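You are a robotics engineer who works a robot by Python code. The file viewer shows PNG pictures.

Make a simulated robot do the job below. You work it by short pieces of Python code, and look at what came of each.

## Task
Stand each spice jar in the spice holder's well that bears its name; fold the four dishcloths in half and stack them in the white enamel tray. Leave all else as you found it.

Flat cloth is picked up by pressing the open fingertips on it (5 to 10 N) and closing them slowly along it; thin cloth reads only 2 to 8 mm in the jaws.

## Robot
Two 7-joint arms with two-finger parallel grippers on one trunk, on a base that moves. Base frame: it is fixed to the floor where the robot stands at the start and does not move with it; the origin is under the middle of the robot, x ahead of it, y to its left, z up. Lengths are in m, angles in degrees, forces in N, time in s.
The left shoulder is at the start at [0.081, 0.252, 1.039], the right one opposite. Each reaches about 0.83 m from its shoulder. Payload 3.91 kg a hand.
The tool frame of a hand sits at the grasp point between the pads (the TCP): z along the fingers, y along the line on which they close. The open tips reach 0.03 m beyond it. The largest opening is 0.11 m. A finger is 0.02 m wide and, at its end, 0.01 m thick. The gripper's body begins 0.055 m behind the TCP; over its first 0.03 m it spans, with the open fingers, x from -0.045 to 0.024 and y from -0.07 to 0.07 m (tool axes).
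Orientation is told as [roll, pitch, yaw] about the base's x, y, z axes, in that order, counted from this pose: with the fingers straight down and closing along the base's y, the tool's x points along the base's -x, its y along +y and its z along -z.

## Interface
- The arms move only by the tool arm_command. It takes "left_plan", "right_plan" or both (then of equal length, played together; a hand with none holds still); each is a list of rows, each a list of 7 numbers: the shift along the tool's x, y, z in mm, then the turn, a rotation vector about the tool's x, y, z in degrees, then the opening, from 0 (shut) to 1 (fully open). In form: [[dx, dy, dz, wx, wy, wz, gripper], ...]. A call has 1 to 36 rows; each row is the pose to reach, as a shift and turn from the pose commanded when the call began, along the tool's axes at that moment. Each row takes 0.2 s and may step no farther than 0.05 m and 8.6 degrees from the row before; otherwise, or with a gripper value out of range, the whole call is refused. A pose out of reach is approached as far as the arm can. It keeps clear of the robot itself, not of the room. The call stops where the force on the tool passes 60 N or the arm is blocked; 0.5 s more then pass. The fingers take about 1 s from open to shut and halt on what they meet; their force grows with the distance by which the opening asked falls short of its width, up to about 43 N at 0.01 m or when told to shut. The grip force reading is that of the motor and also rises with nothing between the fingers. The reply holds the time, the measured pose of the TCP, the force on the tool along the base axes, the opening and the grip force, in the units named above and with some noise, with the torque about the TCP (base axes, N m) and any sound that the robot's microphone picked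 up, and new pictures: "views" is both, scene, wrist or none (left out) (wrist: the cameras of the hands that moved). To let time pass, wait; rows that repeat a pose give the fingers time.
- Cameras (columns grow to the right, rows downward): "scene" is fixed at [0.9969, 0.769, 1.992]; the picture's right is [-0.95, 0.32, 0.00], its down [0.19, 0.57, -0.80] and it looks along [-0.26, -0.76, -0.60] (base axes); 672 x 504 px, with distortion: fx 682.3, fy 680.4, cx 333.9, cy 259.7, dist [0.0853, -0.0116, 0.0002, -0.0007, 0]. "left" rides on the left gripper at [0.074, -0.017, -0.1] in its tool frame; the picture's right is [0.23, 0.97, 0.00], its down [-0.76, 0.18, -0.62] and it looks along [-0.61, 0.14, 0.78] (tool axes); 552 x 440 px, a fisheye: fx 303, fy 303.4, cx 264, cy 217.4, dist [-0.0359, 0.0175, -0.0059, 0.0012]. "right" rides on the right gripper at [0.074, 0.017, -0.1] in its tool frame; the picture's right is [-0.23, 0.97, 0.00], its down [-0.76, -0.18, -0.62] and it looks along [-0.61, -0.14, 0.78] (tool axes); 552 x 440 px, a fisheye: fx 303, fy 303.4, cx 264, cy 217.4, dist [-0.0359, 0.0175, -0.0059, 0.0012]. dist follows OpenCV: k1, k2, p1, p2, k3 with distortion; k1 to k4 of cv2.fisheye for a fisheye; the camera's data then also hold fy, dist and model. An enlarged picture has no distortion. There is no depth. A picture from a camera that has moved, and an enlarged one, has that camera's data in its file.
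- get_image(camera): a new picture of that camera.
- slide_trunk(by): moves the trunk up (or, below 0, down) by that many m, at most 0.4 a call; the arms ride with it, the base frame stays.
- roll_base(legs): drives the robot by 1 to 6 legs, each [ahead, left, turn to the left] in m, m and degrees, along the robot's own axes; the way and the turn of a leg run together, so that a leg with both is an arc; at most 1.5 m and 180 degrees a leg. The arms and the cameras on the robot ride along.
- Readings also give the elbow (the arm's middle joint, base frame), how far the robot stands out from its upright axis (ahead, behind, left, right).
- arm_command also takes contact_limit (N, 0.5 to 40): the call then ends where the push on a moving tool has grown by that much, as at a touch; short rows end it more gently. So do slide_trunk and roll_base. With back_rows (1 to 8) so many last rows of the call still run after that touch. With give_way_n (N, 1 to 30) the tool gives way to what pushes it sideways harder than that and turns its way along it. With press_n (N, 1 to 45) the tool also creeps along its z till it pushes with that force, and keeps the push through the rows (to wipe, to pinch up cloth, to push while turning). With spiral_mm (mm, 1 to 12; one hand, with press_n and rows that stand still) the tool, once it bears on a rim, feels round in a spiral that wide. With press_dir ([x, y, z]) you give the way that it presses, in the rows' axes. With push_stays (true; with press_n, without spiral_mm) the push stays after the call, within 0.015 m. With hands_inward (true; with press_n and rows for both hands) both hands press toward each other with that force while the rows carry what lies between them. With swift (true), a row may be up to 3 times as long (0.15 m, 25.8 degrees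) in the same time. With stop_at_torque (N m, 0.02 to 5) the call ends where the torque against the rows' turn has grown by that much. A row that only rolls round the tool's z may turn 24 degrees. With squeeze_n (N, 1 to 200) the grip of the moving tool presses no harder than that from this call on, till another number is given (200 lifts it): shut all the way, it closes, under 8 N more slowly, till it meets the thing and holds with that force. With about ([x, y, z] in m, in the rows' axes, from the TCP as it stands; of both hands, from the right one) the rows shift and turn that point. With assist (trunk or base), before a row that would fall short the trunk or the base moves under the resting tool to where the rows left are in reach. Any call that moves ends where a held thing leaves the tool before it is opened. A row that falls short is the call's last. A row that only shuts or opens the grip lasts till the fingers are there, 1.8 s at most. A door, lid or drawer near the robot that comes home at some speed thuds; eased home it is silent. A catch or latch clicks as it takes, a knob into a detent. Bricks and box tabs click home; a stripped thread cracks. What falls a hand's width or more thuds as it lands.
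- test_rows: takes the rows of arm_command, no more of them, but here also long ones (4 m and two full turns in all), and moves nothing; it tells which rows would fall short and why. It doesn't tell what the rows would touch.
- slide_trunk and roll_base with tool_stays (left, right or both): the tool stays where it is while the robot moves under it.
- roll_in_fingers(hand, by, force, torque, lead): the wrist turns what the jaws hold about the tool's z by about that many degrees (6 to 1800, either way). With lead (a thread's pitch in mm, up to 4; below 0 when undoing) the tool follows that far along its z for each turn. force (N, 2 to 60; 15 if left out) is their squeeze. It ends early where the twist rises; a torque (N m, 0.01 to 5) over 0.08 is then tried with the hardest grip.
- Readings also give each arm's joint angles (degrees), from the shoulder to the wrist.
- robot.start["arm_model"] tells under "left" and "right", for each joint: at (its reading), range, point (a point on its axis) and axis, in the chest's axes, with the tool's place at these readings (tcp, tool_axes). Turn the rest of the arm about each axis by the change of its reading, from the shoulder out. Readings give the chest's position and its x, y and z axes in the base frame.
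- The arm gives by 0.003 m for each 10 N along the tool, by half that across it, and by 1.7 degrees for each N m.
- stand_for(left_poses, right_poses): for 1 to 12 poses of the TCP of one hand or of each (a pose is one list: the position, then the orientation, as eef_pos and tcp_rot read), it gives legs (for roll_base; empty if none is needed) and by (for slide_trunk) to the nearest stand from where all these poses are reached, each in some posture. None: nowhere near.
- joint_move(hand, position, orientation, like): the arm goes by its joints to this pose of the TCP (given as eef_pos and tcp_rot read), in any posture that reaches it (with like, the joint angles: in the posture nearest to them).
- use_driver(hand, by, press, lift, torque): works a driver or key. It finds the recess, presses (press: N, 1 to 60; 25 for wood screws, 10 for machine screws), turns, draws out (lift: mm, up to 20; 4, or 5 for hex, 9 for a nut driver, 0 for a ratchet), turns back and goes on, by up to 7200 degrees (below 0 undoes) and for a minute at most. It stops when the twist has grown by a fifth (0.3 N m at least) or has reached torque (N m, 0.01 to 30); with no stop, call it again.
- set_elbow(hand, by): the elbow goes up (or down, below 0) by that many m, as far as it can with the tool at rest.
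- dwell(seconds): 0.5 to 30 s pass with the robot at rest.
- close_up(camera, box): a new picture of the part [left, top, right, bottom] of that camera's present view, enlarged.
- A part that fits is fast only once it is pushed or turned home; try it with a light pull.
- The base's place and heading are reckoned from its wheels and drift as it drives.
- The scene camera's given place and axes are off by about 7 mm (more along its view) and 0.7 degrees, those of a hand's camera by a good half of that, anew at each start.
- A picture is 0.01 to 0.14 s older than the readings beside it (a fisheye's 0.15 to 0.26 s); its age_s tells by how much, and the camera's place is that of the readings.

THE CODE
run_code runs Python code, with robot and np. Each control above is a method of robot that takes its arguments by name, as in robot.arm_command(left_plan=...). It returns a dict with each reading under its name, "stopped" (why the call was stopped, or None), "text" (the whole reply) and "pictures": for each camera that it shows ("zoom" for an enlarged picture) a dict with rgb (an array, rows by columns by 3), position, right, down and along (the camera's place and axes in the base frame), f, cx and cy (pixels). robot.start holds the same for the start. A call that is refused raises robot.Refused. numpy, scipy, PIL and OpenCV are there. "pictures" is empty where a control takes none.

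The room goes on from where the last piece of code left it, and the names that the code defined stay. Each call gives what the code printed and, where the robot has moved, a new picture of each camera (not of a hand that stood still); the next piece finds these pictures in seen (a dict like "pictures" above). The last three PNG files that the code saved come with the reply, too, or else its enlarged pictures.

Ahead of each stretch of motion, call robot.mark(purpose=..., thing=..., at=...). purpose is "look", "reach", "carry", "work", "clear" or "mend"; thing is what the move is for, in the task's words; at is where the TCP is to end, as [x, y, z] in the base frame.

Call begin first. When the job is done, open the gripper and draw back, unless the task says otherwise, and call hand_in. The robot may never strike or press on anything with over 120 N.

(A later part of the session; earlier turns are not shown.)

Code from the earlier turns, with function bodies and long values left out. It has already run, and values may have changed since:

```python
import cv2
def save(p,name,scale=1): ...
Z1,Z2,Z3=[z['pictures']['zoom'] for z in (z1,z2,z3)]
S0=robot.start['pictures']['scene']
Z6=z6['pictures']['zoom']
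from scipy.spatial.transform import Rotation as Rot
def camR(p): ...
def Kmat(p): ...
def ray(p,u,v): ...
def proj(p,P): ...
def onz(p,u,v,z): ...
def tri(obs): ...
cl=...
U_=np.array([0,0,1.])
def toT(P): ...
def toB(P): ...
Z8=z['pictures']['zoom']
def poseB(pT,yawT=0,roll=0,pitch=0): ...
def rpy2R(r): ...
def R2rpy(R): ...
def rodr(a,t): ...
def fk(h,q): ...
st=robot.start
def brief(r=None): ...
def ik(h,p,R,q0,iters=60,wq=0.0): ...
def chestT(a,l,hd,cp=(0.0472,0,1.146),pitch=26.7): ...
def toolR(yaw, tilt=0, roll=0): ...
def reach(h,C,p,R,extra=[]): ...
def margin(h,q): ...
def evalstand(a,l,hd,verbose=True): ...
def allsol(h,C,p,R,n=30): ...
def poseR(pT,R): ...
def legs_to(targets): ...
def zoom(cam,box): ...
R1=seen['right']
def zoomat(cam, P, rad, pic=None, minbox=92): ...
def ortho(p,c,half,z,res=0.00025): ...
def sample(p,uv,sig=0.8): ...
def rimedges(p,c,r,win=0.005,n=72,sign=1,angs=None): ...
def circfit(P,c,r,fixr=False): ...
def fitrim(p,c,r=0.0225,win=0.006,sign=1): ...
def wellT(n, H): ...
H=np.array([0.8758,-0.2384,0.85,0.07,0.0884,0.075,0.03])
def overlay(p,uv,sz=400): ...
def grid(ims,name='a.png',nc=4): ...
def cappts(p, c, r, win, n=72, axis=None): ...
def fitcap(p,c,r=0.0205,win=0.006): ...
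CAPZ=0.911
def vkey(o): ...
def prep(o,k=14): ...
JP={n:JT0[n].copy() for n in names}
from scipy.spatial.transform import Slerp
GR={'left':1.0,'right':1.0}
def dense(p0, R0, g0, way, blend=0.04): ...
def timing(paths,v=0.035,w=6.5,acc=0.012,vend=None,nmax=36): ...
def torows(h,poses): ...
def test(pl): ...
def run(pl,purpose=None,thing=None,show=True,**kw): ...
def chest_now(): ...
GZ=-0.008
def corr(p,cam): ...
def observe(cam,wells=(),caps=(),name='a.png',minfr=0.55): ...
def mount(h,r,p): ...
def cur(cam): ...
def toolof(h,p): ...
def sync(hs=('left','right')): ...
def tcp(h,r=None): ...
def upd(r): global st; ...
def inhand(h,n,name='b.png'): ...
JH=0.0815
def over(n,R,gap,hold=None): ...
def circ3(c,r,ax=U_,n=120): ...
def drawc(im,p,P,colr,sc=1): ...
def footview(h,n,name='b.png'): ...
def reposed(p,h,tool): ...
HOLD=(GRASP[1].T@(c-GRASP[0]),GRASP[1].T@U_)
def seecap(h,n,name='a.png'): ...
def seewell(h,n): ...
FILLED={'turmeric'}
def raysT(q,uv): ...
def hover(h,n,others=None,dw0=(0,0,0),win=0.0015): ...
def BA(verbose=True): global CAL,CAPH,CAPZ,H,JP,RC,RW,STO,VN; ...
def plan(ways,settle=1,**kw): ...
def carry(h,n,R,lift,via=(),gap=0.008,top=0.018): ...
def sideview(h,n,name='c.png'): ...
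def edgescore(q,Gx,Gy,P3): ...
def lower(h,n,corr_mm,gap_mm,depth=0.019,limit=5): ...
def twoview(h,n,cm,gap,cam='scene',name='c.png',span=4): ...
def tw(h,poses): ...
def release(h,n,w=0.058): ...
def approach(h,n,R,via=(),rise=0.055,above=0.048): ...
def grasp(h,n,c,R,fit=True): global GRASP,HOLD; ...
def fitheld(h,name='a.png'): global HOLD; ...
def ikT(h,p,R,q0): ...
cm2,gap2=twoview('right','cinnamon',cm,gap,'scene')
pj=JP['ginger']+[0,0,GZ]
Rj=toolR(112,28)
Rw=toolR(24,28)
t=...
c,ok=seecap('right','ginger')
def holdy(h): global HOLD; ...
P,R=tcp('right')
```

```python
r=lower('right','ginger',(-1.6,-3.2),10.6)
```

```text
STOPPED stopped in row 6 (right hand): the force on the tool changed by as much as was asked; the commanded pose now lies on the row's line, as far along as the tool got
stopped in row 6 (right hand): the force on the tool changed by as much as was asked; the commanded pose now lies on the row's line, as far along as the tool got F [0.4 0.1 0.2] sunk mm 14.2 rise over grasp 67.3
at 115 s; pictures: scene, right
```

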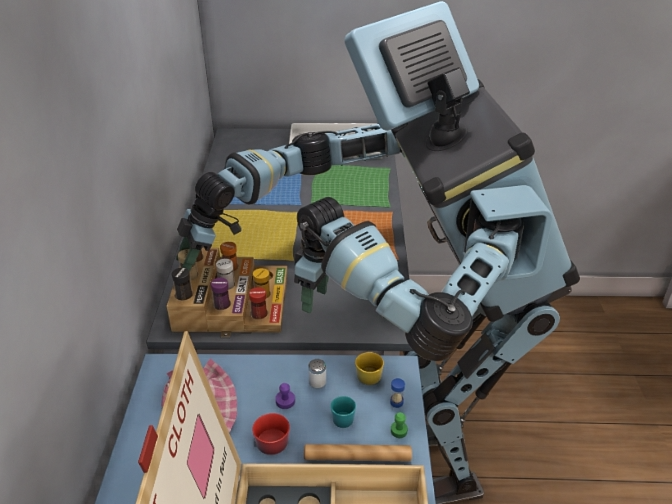

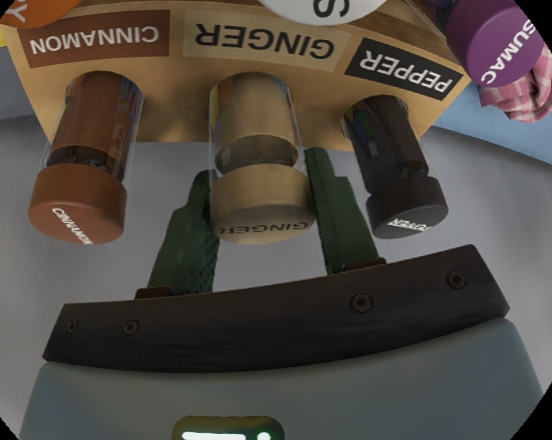

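```python
FILLED.add('ginger')
P,R=tcp('right');pj=JP['basil']+[0,0,GZ];Rj=toolR(55,3);Rw=toolR(12,3)
t=tw('right',[(P+[0,0,0.07],R),(pj+[0,0,0.05],Rj),(pj,Rj),(pj+[0,0,0.04],Rj),(wellT('basil',H)+[0,0,0.10],Rw),(wellT('basil',H)+[0,0,0.055],Rw)]);print(t)
assert 'every row' in t
release('right','ginger',0.056)
r=approach('right','basil',Rj,above=0.05)
c,ok=seecap('right','basil')
```

```text
every row is in reach
rows 21 every row is in reach
right T [ 0.552  -0.2596  0.95  ] err mm [0.7 0.9 1.4] deg 0.29 F [ 0.2 -0.8 -0.1] w 0.0645 gf 0.0 elbow [ 0.735 -0.509  1.107] q [111.0, -10.3, -86.9, 112.7, 83.9, -95.3, 78.1]
["right joints allow a turn about the tool's z of: [90.0, -250.0]"]
basil lid off map mm [-1.7  0.5] 0.0206 0.92
at 120 s; pictures: scene, right, a.png
```

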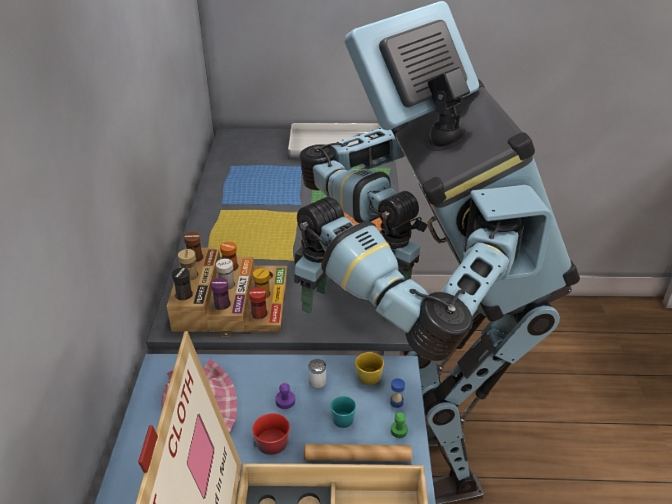

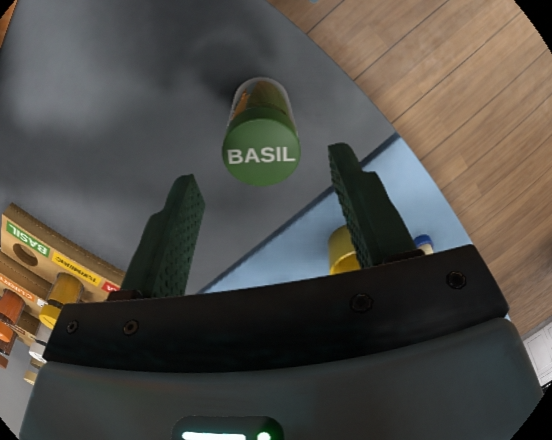

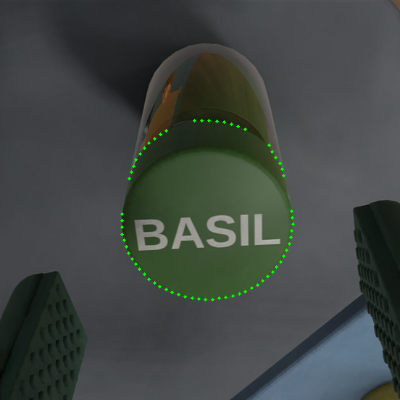

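```python
grasp('right','basil',(JP['basil']+c)/2,Rj,fit=False);holdy('right')
fitheld('right')
P,R=tcp('right')
r=carry('right','basil',Rw,0.04,via=[(np.array([0.78,-0.385,P[2]+0.05]),Rw,None,0.08)],top=0.018,gap=0.008)
fitheld('right')
cm,gap=hover('right','basil',win=0.003,dw0=(0,0.001,0))
cm2,gap2=twoview('right','basil',cm,gap,'left')
```

```text
right T [ 0.5503 -0.2599  0.8989] err mm [-0.1  0.3  0.2] deg 0.18 F [-0.1  0.3  0.2] w 0.0411 gf 17.4 elbow [ 0.732 -0.516  1.082] q [106.6, -9.6, -93.4, 112.6, 77.2, -91.3, 77.7]
["right joints allow a turn about the tool's z of: [100.0, -250.0]"]
held by map [-0.6  0.  -7.9]
held fit shift mm [ 0.3  0.7 -0.7] in tool [-1.3  1.7 -7.2] inliers 0.97
rows 18 every row is in reach
right T [ 0.8801 -0.3913  0.9287] err mm [-0.  -0.1 -0.8] deg 0.13 F [-0.   0.3 -0.5] w 0.0412 gf 16.7 elbow [ 0.767 -0.685  1.108] q [110.6, 20.5, -84.9, 86.4, 81.5, -91.2, 63.9]
["right joints allow a turn about the tool's z of: [110.0, -230.0]"]
held fit shift mm [-0.1 -0.   0. ] in tool [-1.2  1.7 -7.2] inliers 0.83
  holder offset mm [0. 1. 0.] lid moved mm [ 0.  -0.1] 0.0209 0.82
  model foot-well [-0.  -1.   7.2]  seen: well [0.3 0.1] 0.87 foot [0.1 0.1] 1.0  => foot-well [-0.2 -1.   7.2]
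  left well off [-1.7  1.1] dz 0.6 score [ 6.3  6.3  6.1  6.2  6.4  5.4  8.6 11.  12.  11.6  9.3  7.5  6.4  6.5] => foot-well [-0.5 -1.   7.8]
at 127 s; pictures: scene, right, a.png, b.png, c.png
```

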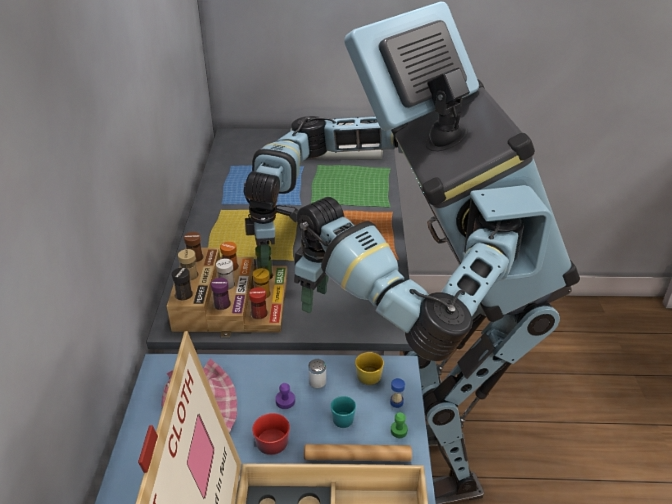

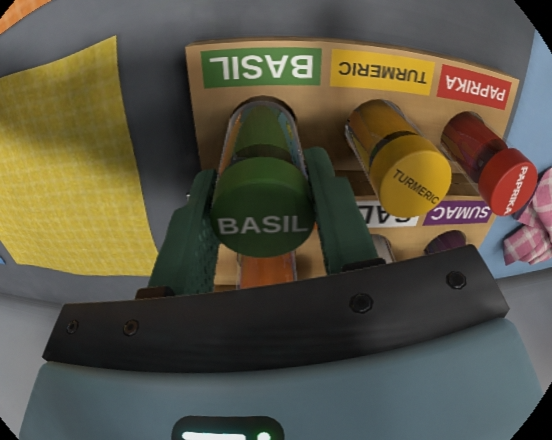

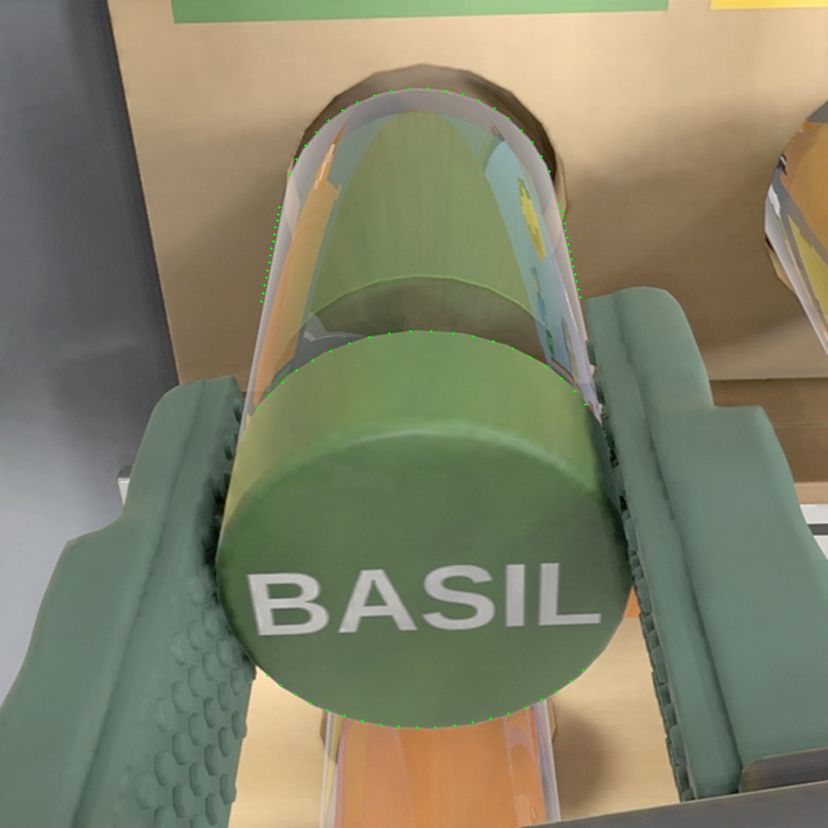

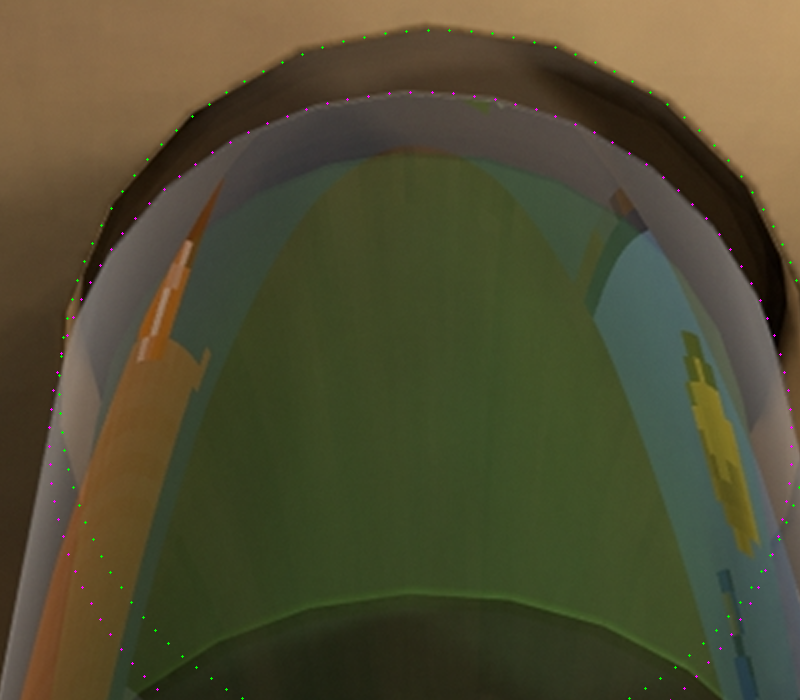

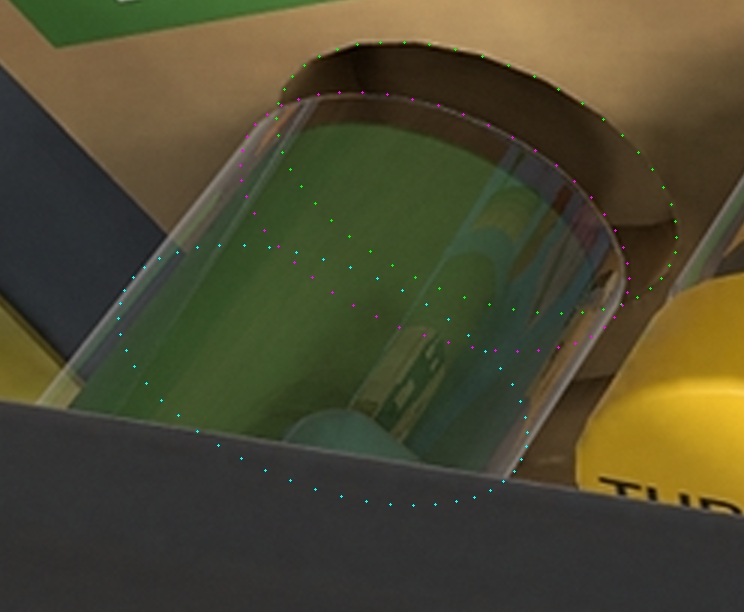

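```python
r=lower('right','basil',(0.25,1.0),7.4)
ZT=CAPZ-JH
print('table z',ZT)
SC=corr(cur('scene'),'scene')
Z3c=corr(Z3,'scene');S0c=corr(S0,'scene')
im=ortho(Z3c,(0.82,-0.90),(0.36,0.48),ZT+0.001,0.0008);save(im,'a.png')
for n,c in cl.items(): print(n,toT([onz(Z3c,*q,ZT+0.001) for q in c])[:,:2].round(3).tolist())
R1c=corr(R1,'right');save(ortho(R1c,(0.82,-0.90),(0.36,0.48),ZT+0.001,0.0008),'b.png')
print('wall/floor',toT(onz(S0c,420,297,0)),toT(onz(S0c,545,295,0)),'table corners',[toT(onz(S0c,u,v,ZT)).round(3) for u,v in [(416,344),(148,342),(392,128),(215,127)]])
zt=zoom('scene',[280,110,400,170]);ZTR=corr(zt,'scene');save(zt,'c.png',1.5)
```

```text
STOPPED stopped in row 6 (right hand): the force on the tool changed by as much as was asked; the commanded pose now lies on the row's line, as far along as the tool got
stopped in row 6 (right hand): the force on the tool changed by as much as was asked; the commanded pose now lies on the row's line, as far along as the tool got F [ 0.7 -0.1 -0.1] sunk mm 14.6 rise over grasp 7.8
table z 0.8251350329968917
orange [[0.514, -0.491], [0.518, -0.741], [0.77, -0.737], [0.764, -0.492]]
yellow [[0.809, -0.487], [0.801, -0.733], [1.053, -0.744], [1.059, -0.529]]
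green [[0.524, -0.767], [0.511, -1.015], [0.762, -1.032], [0.774, -0.783]]
blue [[0.804, -0.775], [0.809, -1.024], [1.06, -1.023], [1.054, -0.775]]
wall/floor [ 0.322  -1.3097 -0.    ] [-0.2376 -1.3338  0.    ] table corners [array([ 0.493, -0.157,  0.825]), array([ 1.141, -0.155,  0.825]), array([ 0.49 , -1.321,  0.825]), array([ 1.158, -1.317,  0.825])]
at 129 s; pictures: scene, right, a.png, b.png, c.png
```

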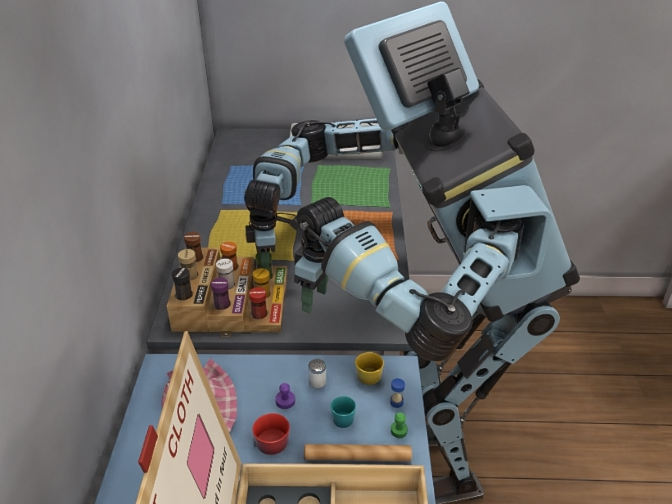

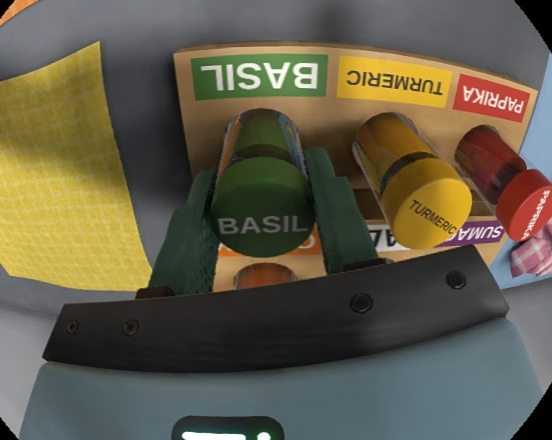

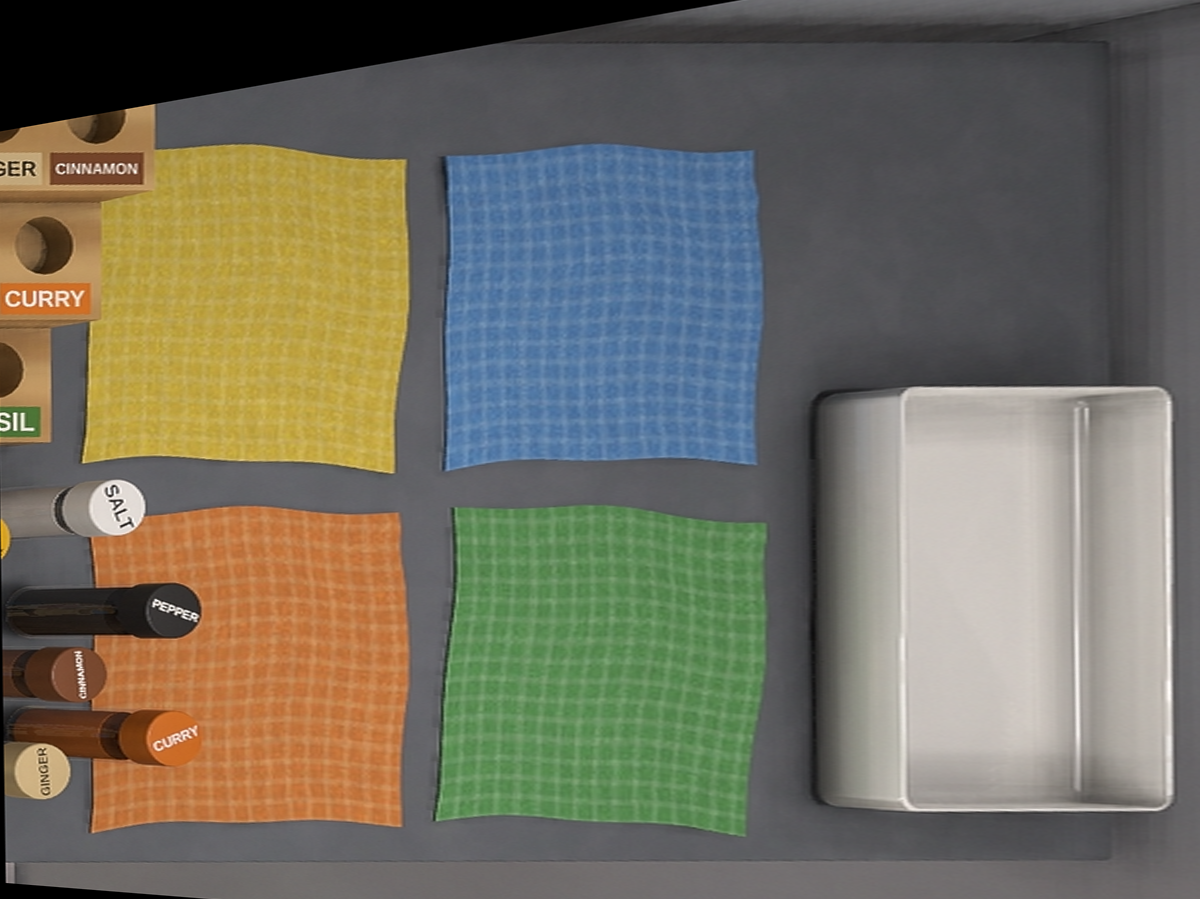

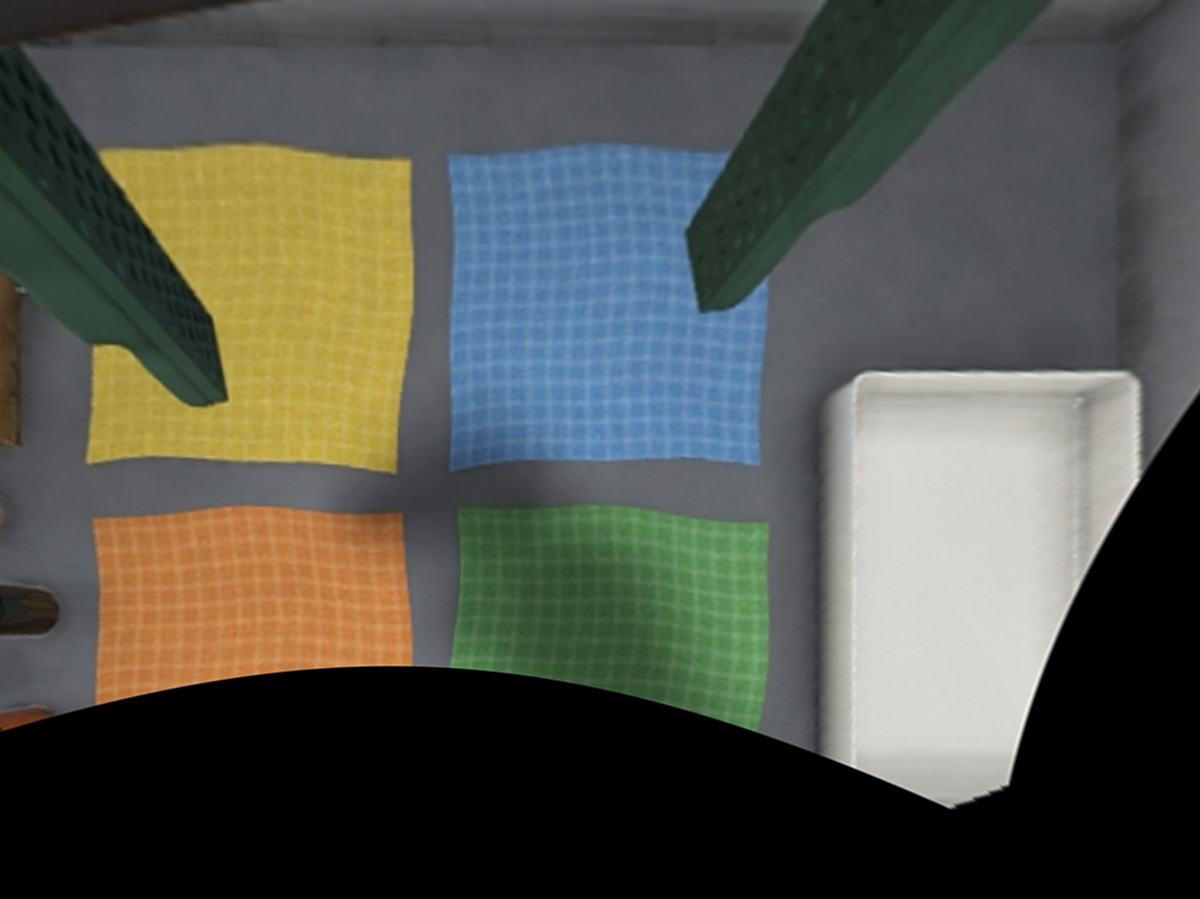

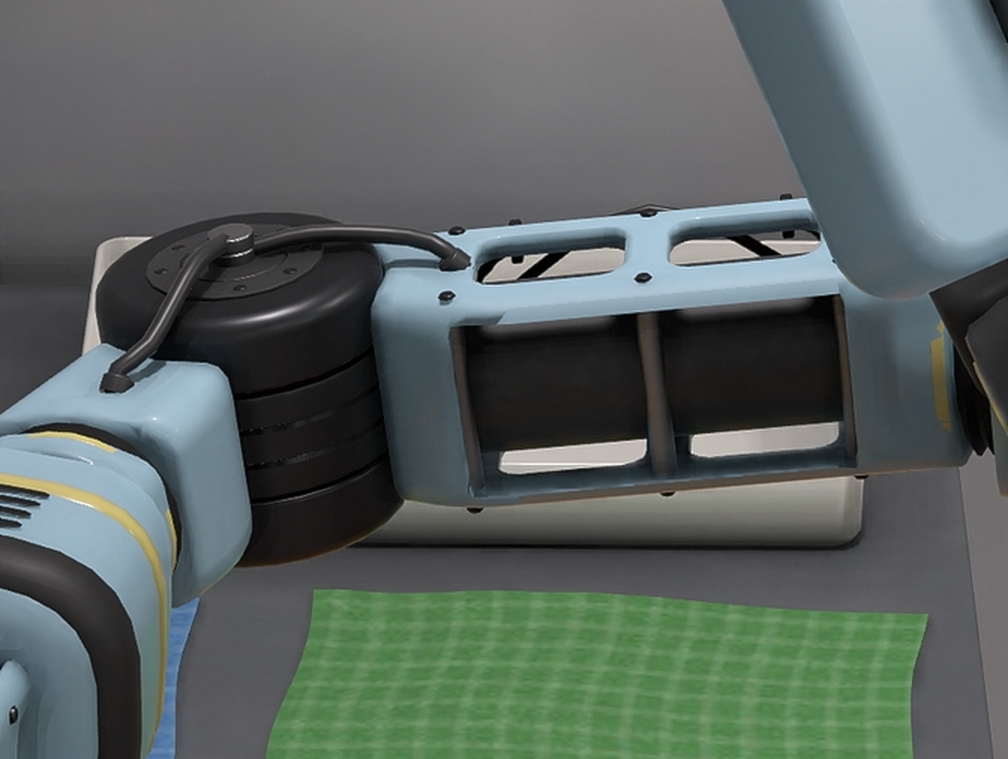

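```python
FILLED.add('basil')
Z8c=corr(Z8,'right');Z6c=corr(Z6,'right')
print('baseboard foot',[toT(onz(Z8c,u,v,0)).round(3) for u,v in [(70,47),(100,112),(128,172)]],toT(onz(Z6c,92,0,0)).round(3),toT(onz(Z6c,158,120,0)).round(3))
def baseT():
    x,y,hd=st['robot x, y, heading'];p=toT([x,y,0]);return p[0],p[1],hd+19
def fromstand(stand,p,R):
    # a pose wanted at that stand -> the pose that has the same place on the robot as it stands now
    a,l,hd=stand;a0,l0,h0=baseT();Rz=rodr(U_,np.radians(h0-hd))
    return Rz@(np.array(p)-[a,l,0])+[a0,l0,0],Rz@R
ZP_=ZT+0.03
def pair(c,z,yaw=0,roll=0,sp=0.09,pitch=0):
    d=np.array([np.cos(np.radians(yaw)),np.sin(np.radians(yaw)),0])*sp;c=np.array([c[0],c[1],z]);R=toolR(yaw,pitch,roll)
    return {'left':(c+d,R),'right':(c-d,R)}
print(toolR(0,0,-25)[:,2])
stT=(0.30,-0.725,-55);stO=(0.30,-0.425,-55);stB=(0.36,-0.80,-28);stY=(0.36,-0.52,-28)
cases=[('orange',stO,[pair((0.642,-0.616),z) for z in (0.96,ZP_,1.03)]),('green',stT,[pair((0.645,-0.902),z) for z in (0.96,ZP_,1.03)]),
 ('tray',stT,[pair((0.70,-1.10),1.03,roll=-10),pair((0.70,-1.245),1.0,roll=-25),pair((0.70,-1.245),0.96,roll=-25),pair((0.70,-1.125),0.865,roll=-25)]),
 ('blue',stB,[pair((0.935,-0.902),z) for z in (0.96,ZP_,1.03)])]
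for nm,sd,ps in cases:
    C=chestT(*sd)
    for h in ('left','right'):
        q=np.array([112,10,-85,90,80,-90,60.]);o=[]
        for pp in ps:
            q,e=ik(h,C[1].T@(pp[h][0]-C[0]),C[1].T@pp[h][1],q);pts=fk(h,q)[2]@C[1].T+C[0];o.append((q.round().astype(int).tolist(),round(float(e),3),pts[3].round(2).tolist()))
        print(nm,h,*o,sep='\n    ')
```

```text
baseboard foot [array([ 0.021, -1.324,  0.   ]), array([ 0.22 , -1.329,  0.   ]), array([ 0.489, -1.333,  0.   ])] [ 0.451 -1.384  0.   ] [ 0.707 -1.37   0.   ]
[ 0.     -0.4226 -0.9063]
orange
    left
    ([108, 58, -78, 127, 90, -97, 124], 0.0, [0.88, -0.35, 1.11])
    ([97, 57, -85, 125, 75, -87, 122], 0.0, [0.87, -0.34, 1.07])
    ([116, 56, -73, 125, 99, -104, 125], 0.0, [0.88, -0.35, 1.14])
orange
    right
    ([113, -5, -85, 109, 88, -96, 58], 0.0, [0.37, -0.86, 1.12])
    ([104, -4, -97, 107, 76, -88, 57], 0.0, [0.36, -0.86, 1.06])
    ([119, -6, -77, 107, 96, -102, 58], 0.0, [0.37, -0.86, 1.16])
green
    left
    ([108, 60, -78, 129, 90, -97, 123], 0.0, [0.88, -0.63, 1.12])
    ([97, 60, -85, 127, 75, -86, 122], 0.0, [0.87, -0.63, 1.07])
    ([116, 59, -72, 127, 100, -104, 124], 0.0, [0.88, -0.64, 1.14])
green
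    right
    ([113, -7, -85, 108, 88, -96, 60], 0.0, [0.37, -1.15, 1.12])
    ([104, -6, -97, 106, 76, -88, 58], 0.0, [0.37, -1.15, 1.06])
    ([119, -8, -77, 106, 95, -102, 60], 0.0, [0.38, -1.15, 1.15])
tray
    left
    ([116, 35, -75, 87, 86, -95, 106], 0.0, [0.85, -0.77, 1.14])
    ([113, 17, -74, 59, 77, -76, 95], 0.0, [0.79, -0.86, 1.12])
    ([109, 18, -75, 60, 75, -72, 96], 0.0, [0.79, -0.86, 1.1])
    ([97, 39, -79, 92, 67, -65, 108], 0.0, [0.85, -0.74, 1.05])
tray
    right
    ([123, 3, -84, 87, 87, -101, 28], 0.0, [0.33, -1.19, 1.18])
    ([123, 9, -93, 77, 72, -95, 12], 0.0, [0.3, -1.21, 1.17])
    ([119, 9, -95, 78, 69, -92, 14], 0.0, [0.3, -1.21, 1.15])
    ([111, 1, -100, 87, 64, -93, 34], 0.0, [0.34, -1.18, 1.1])
blue
    left
    ([114, 28, -82, 65, 85, -95, 65], 0.0, [0.87, -0.64, 1.13])
    ([105, 27, -85, 63, 81, -85, 64], 0.0, [0.86, -0.64, 1.08])
    ([120, 27, -80, 63, 87, -102, 64], 0.0, [0.87, -0.64, 1.16])
blue
    right
    ([115, -11, -85, 67, 86, -95, 50], 0.0, [0.63, -1.12, 1.13])
    ([105, -12, -92, 64, 80, -86, 49], 0.0, [0.62, -1.11, 1.07])
    ([121, -12, -80, 65, 90, -100, 50], 0.0, [0.63, -1.11, 1.17])
at 129 s; pictures: none, as the robot has not moved
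```

```python
def tw2(seq):
    rows={h+'_plan':torows(h,[(s[h][0],s[h][1],GR[h]) for s in seq]) for h in ('left','right')};return robot.test_rows(**rows)['text']
def fs(sd,pp): return {h:fromstand(sd,*pp[h]) for h in pp}
P,R=tcp('right');up={'right':(P+[0,0,0.07],R),'left':tcp('left')}
O=[fs(stO,pair((0.642,-0.616),z)) for z in (0.97,ZP_,1.03)]
print(O[0]['left'][0],O[0]['right'][0])
print('orange',tw2([up]+O))
Tr=[fs(stT,p) for p in cases[2][2]]
print('tray',tw2([up]+O+Tr))
G=[fs(stT,p) for p in cases[1][2]]
print('green',tw2([up]+O+Tr+G))
B=[fs(stB,p) for p in cases[3][2]]
print('blue',tw2([up]+O+Tr+B+Tr))
```

```text
[ 0.6753 -0.1062  0.97  ] [ 0.6012 -0.2703  0.97  ]
orange every row is in reach
tray every row is in reach
green every row is in reach
blue every row is in reach
at 129 s; pictures: scene
```

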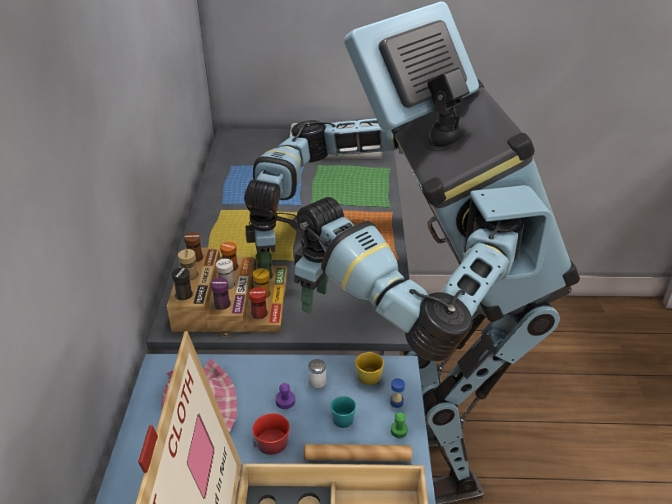

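```python
PINCH=0.044/0.11
release('right','basil')
P,R=tcp('right');PL,RL=tcp('left');Rd=O[0]
mid=Slerp([0,1],Rot.from_matrix([RL,Rd['left'][1]]))(0.25).as_matrix()
pl=plan({'right':[(P+[0,0,0.075],R,GR['right'],0.03),(*Rd['right'],PINCH)],
         'left':[(PL+(Rd['left'][0]-PL)*0.25,mid,GR['left'],0.0),(*Rd['left'],PINCH)]},settle=0,w=7.5)
r=test(pl);assert 'every row' in r['text']
r=run(pl,'reach','orange dishcloth')
def drive(targets,purpose,thing):
    lg=legs_to(targets);a0,l0,h0=baseT();a,l,hd=targets[-1];P=tcp('right')[0]
    at=rodr(U_,np.radians(hd-h0))@(P-[a0,l0,0])+[a,l,0]
    robot.mark(purpose=purpose,thing=thing,at=[float(x) for x in toB(at)])
    r=upd(robot.roll_base(legs=lg));print('legs',lg,'stopped',r['stopped'],'base',np.round(baseT(),3))
    for h in ('left','right'): print(h,tcp(h)[0],'F',toT(r[h+'_ft_force']).round(1),'w',r[h+'_gripper_width'],'elbow',toT(r[h+'_elbow']).round(3))
    return r
```

```text
rows 15 every row is in reach
right T [ 0.5998 -0.2695  0.9692] err mm [-1.4  0.8 -0.8] deg 0.47 F [0.6 1.  1.1] w 0.0454 gf 0.1 elbow [ 0.748 -0.537  1.124] q [113.3, -4.8, -84.3, 109.1, 88.6, -97.0, 58.5]
left T [ 0.6766 -0.1067  0.971 ] err mm [ 1.3 -0.5  1. ] deg 0.4 F [-0.1  0.2  0.5] w 0.0452 gf 0.0 elbow [0.49  0.135 1.112] q [107.5, 57.4, -75.0, 127.5, 90.2, -98.9, 124.5]
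["left joints allow a turn about the tool's z of: [290.0, -40.0]", "right joints allow a turn about the tool's z of: [110.0, -230.0]"]
at 133 s; pictures: scene, right, left
```

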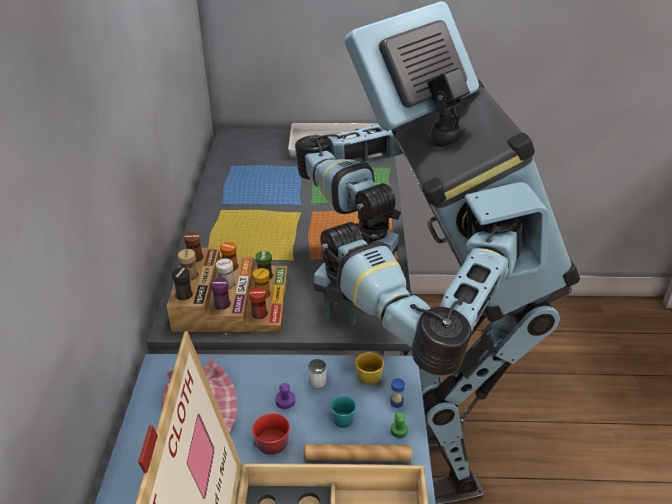

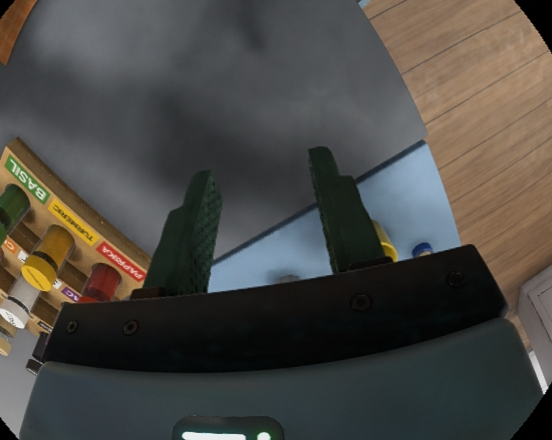

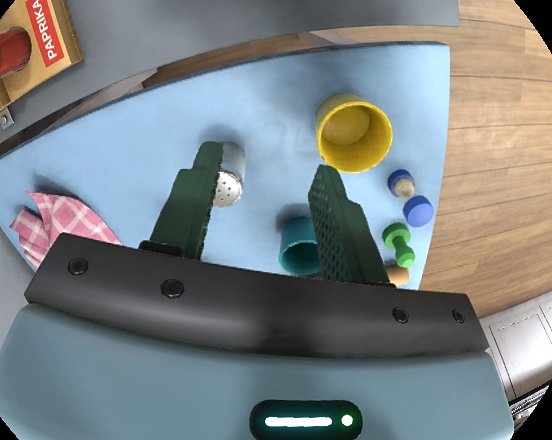

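```python
zj=zoom('scene',[160,225,300,345])
r=drive([stO],'reach','orange dishcloth')
```

```text
legs [[-0.0215, -0.0129, -65.7]] stopped None base [  0.302  -0.421 -56.1  ]
left [ 0.7306 -0.6176  0.9712] F [-0.5  0.8  0.4] w 0.0452 elbow [ 0.88  -0.354  1.115]
right [ 0.5504 -0.6158  0.9679] F [-1.  -0.9 -0.2] w 0.0454 elbow [ 0.362 -0.857  1.121]
at 136 s; pictures: scene, right, left, 448_zoom.png
```

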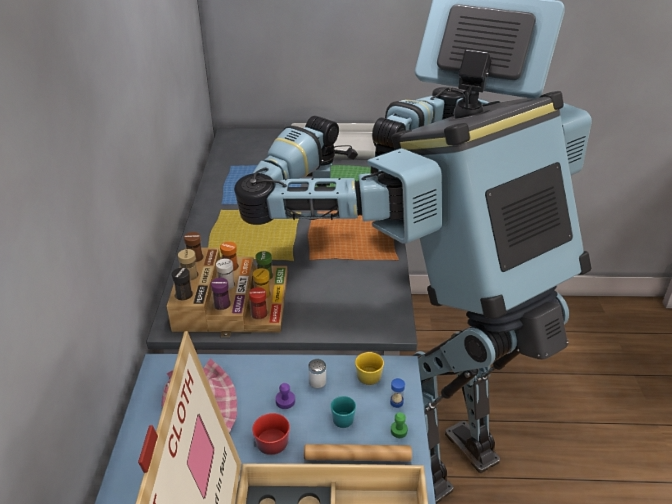

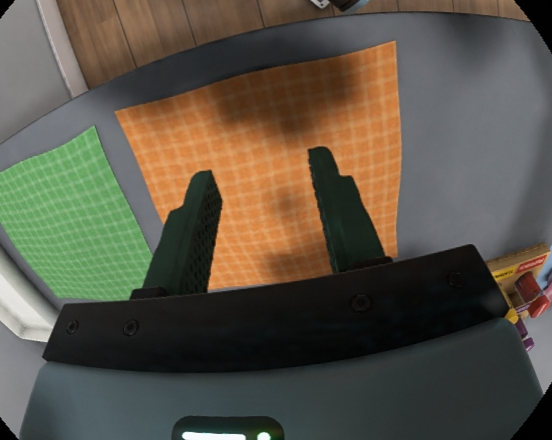

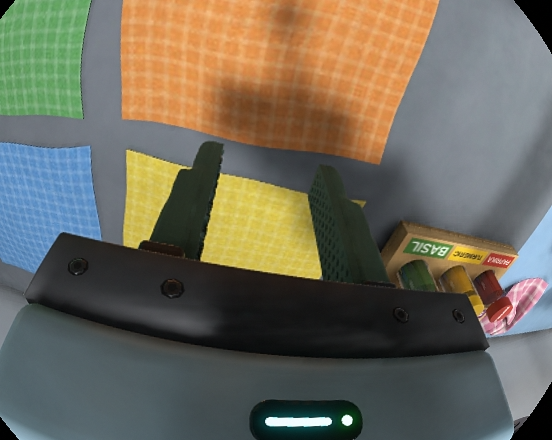

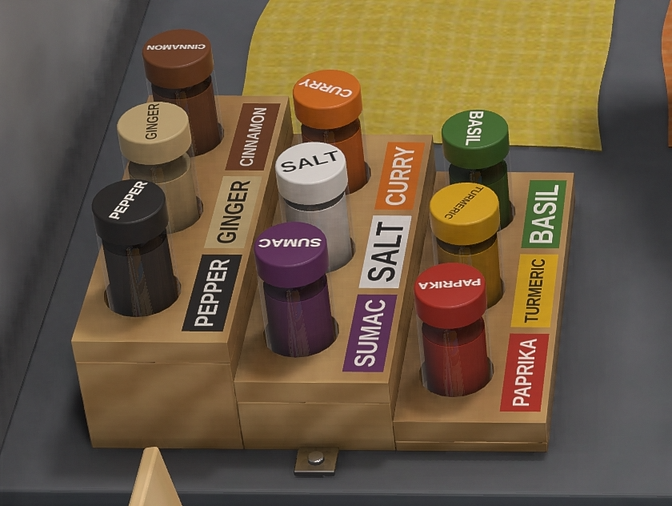

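```python
def orthoview(cam,c,half,z,res=0.0005,sharp=True):
    pc=corr(cur(cam),cam)
    im=ortho(pc,c,half,z,res)
    if sharp:
        try:
            hx,hy=(half,half) if np.isscalar(half) else half
            P=np.array([[c[0]+i*hx,c[1]+j*hy,z] for i in(-1,0,1) for j in(-1,0,1)]);uv=proj(pc,toB(P));Hh,W=pc['rgb'].shape[:2]
            q=corr(zoom(cam,[max(0,uv[:,0].min()),max(0,uv[:,1].min()),min(W,uv[:,0].max()),min(Hh,uv[:,1].max())]),cam);i2=ortho(q,c,half,z,res)
            if cam=='scene': im=i2
            else: m=(im.sum(2)==0)&(i2.sum(2)>0);im[m]=i2[m]
        except Exception as e: print(e)
    return im
HUE=dict(orange=(6,17),yellow=(21,33),green=(45,75),blue=(98,112))
def cmask(im,n):
    hsv=cv2.cvtColor(im,cv2.COLOR_RGB2HSV);lo,hi=HUE[n]
    m=((hsv[...,0]>=lo)&(hsv[...,0]<=hi)&(hsv[...,1]>70)&(hsv[...,2]>55)).astype(np.uint8)
    return cv2.morphologyEx(cv2.morphologyEx(m,cv2.MORPH_OPEN,np.ones((3,3))),cv2.MORPH_CLOSE,np.ones((5,5)))
def px2T(x,y,c,half,res=0.0005):
    hx,hy=(half,half) if np.isscalar(half) else half
    return c[0]+hx-np.asarray(y)*res,c[1]+hy-np.asarray(x)*res
def T2px(a,l,c,half,res=0.0005):
    hx,hy=(half,half) if np.isscalar(half) else half
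    return int(round((c[1]+hy-l)/res)),int(round((c[0]+hx-a)/res))
# reference outlines from the first, unhidden scene picture
REF={}
CC=dict(orange=(0.642,-0.616),green=(0.645,-0.902),yellow=(0.933,-0.617),blue=(0.935,-0.902))
def gridlines(im,c,half,res=0.0005,step=0.05):
    im=im.copy();hx,hy=(half,half) if np.isscalar(half) else half
    for a in np.arange(np.ceil((c[0]-hx)/step),(c[0]+hx)/step)*step:
        y=T2px(a,c[1],c,half,res)[1];cv2.line(im,(0,y),(14,y),(255,0,0),1);cv2.putText(im,'%.2f'%a,(16,y+4),0,0.4,(255,0,0),1)
    for l in np.arange(np.ceil((c[1]-hy)/step),(c[1]+hy)/step)*step:
        x=T2px(c[0],l,c,half,res)[0];cv2.line(im,(x,0),(x,14),(255,0,0),1);cv2.putText(im,'%.2f'%l,(x-20,26),0,0.4,(255,0,0),1)
    return im
c=CC['orange'];ims=[orthoview(cam,c,0.16,ZT+0.001) for cam in ('left','right','scene')]
grid([gridlines(i,c,0.16) for i in ims],nc=3)
```

```text
at 136 s; pictures: a.png
```

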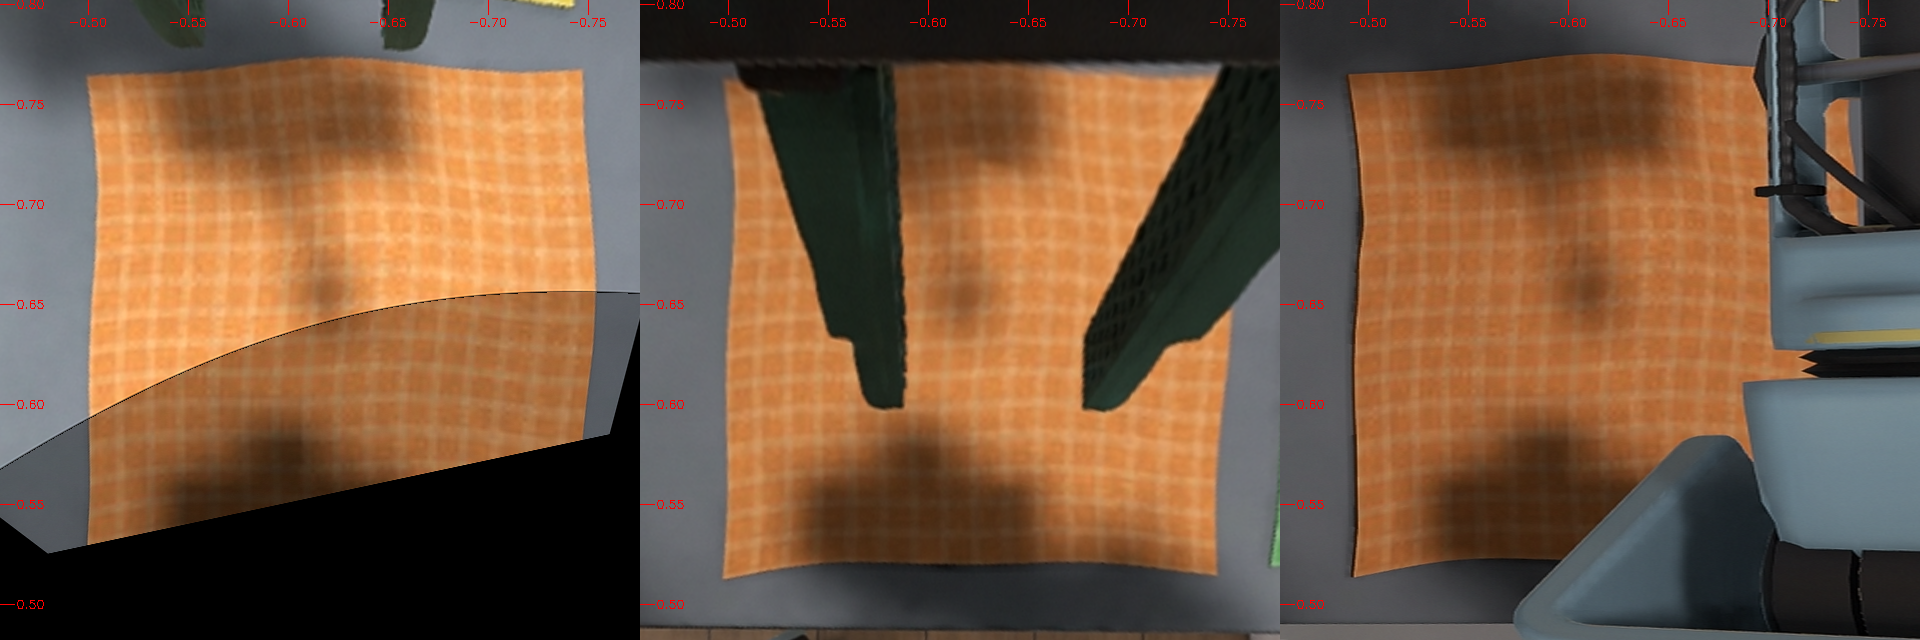

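```python
def edges(im,n,c,half,res=0.0005):
    m=cmask(im,n);out=[];hsv=cv2.cvtColor(im,cv2.COLOR_RGB2HSV)
    for y in range(0,m.shape[0],4):
        xs=np.flatnonzero(m[y])
        if len(xs)<150: continue
        x0,x1=xs[0],xs[-1];w=(x1-x0+1)*res
        if not 0.241<w<0.258 or x0<6 or x1>m.shape[1]-7: continue
        if hsv[y,x0-5,1]>70 or hsv[y,x1+5,1]>70 or im[y,x0-5].sum()<60 or im[y,x1+5].sum()<60: continue
        a,l=px2T((x0+x1)/2,y,c,half,res);out.append((a,l,w))
    cols=[]
    for x in range(0,m.shape[1],4):
        ys=np.flatnonzero(m[:,x])
        if len(ys)>100: cols.append((px2T(x,ys[0],c,half,res)[0],px2T(x,ys[-1],c,half,res)[0]))
    return np.array(out).reshape(-1,3),np.array(cols).reshape(-1,2)
def midline(n,c,name='a.png'):
    ims={cam:orthoview(cam,c,0.15,ZT+0.001) for cam in ('left','right')};E={cam:edges(ims[cam],n,c,0.15) for cam in ims}
    for cam,(e,cols) in E.items():
        print(cam,'rows',len(e),[(round(a,2),round(float(e[np.abs(e[:,0]-a)<0.021,1].mean()),4),round(float(e[np.abs(e[:,0]-a)<0.021,2].mean()),3)) for a in c[0]+np.arange(-0.1,0.101,0.04) if (np.abs(e[:,0]-a)<0.021).sum()>2])
    e=np.vstack([E[k][0] for k in E]);k=np.polyfit(e[:,0]-c[0],e[:,1],1)
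    far=np.median(E['left'][1][:,0]) if len(E['left'][1]) else np.nan;near=np.median(E['right'][1][:,1]) if len(E['right'][1]) else np.nan
    print('middle line l',round(k[1],4),'angle',round(np.degrees(np.arctan(k[0])),2),'near',round(near,4),'far',round(far,4))
    out=[]
    for cam,im in ims.items():
        im=gridlines(im,c,0.15)
        for a,l,w in E[cam][0]: cv2.circle(im,T2px(a,l,c,0.15),1,(0,0,0),-1)
        for h in ('left','right'): cv2.drawMarker(im,T2px(*tcp(h)[0][:2],c,0.15),(255,255,255),cv2.MARKER_CROSS,14,1)
        out.append(im)
    grid(out,name,nc=2)
    return k[1],np.degrees(np.arctan(k[0])),near,far
def move2(seq,purpose,thing,g=None,kw={},**pk):
    ways={h:[(s[h][0],s[h][1],s.get('g',g))+((s['b'],) if 'b' in s else ()) for s in seq] for h in ('right','left')}
    pl=plan(ways,**pk);r=test(pl);assert 'every row' in r['text']
    return run(pl,purpose,thing,**kw)
lm,ang,near,far=midline('orange',CC['orange'])
r=move2([pair(((near+far)/2,lm+0.003),ZP_+0.012,yaw=ang)],'reach','orange dishcloth',g=PINCH,settle=2,vend=0.008)
lm,ang,near,far=midline('orange',CC['orange'])
```

```text
left rows 87 [(np.float64(0.58), -0.6245, 0.248), (np.float64(0.62), -0.626, 0.251), (np.float64(0.66), -0.6279, 0.251), (np.float64(0.7), -0.6276, 0.247), (np.float64(0.74), -0.6248, 0.247)]
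right rows 64 [(np.float64(0.54), -0.6214, 0.246), (np.float64(0.58), -0.6225, 0.247), (np.float64(0.62), -0.6244, 0.252), (np.float64(0.66), -0.6256, 0.253)]
middle line l -0.625 angle -1.32 near 0.5205 far 0.7675
rows 9 every row is in reach
right T [ 0.5537 -0.6198  0.868 ] err mm [-0.4  0.1  0.8] deg 0.06 F [0.  0.2 0.3] w 0.0454 gf 0.1 elbow [ 0.352 -0.857  1.066] q [104.3, -3.7, -94.9, 106.5, 77.2, -89.6, 56.2]
left T [ 0.733  -0.6239  0.8679] err mm [-1.   0.2  0.7] deg 0.2 F [ 0.5  0.8 -0.1] w 0.0452 gf 0.0 elbow [ 0.873 -0.352  1.068] q [95.5, 56.5, -80.8, 123.9, 75.9, -89.3, 121.0]
["left joints allow a turn about the tool's z of: [290.0, -50.0]", "right joints allow a turn about the tool's z of: [120.0, -230.0]"]
left rows 64 [(np.float64(0.62), -0.6272, 0.252), (np.float64(0.66), -0.628, 0.251), (np.float64(0.7), -0.6275, 0.247), (np.float64(0.74), -0.6248, 0.246)]
right rows 59 [(np.float64(0.54), -0.6217, 0.245), (np.float64(0.58), -0.6227, 0.247), (np.float64(0.62), -0.6248, 0.251)]
middle line l -0.625 angle -1.32 near 0.52 far 0.764
at 138 s; pictures: scene, right, left, a.png
```

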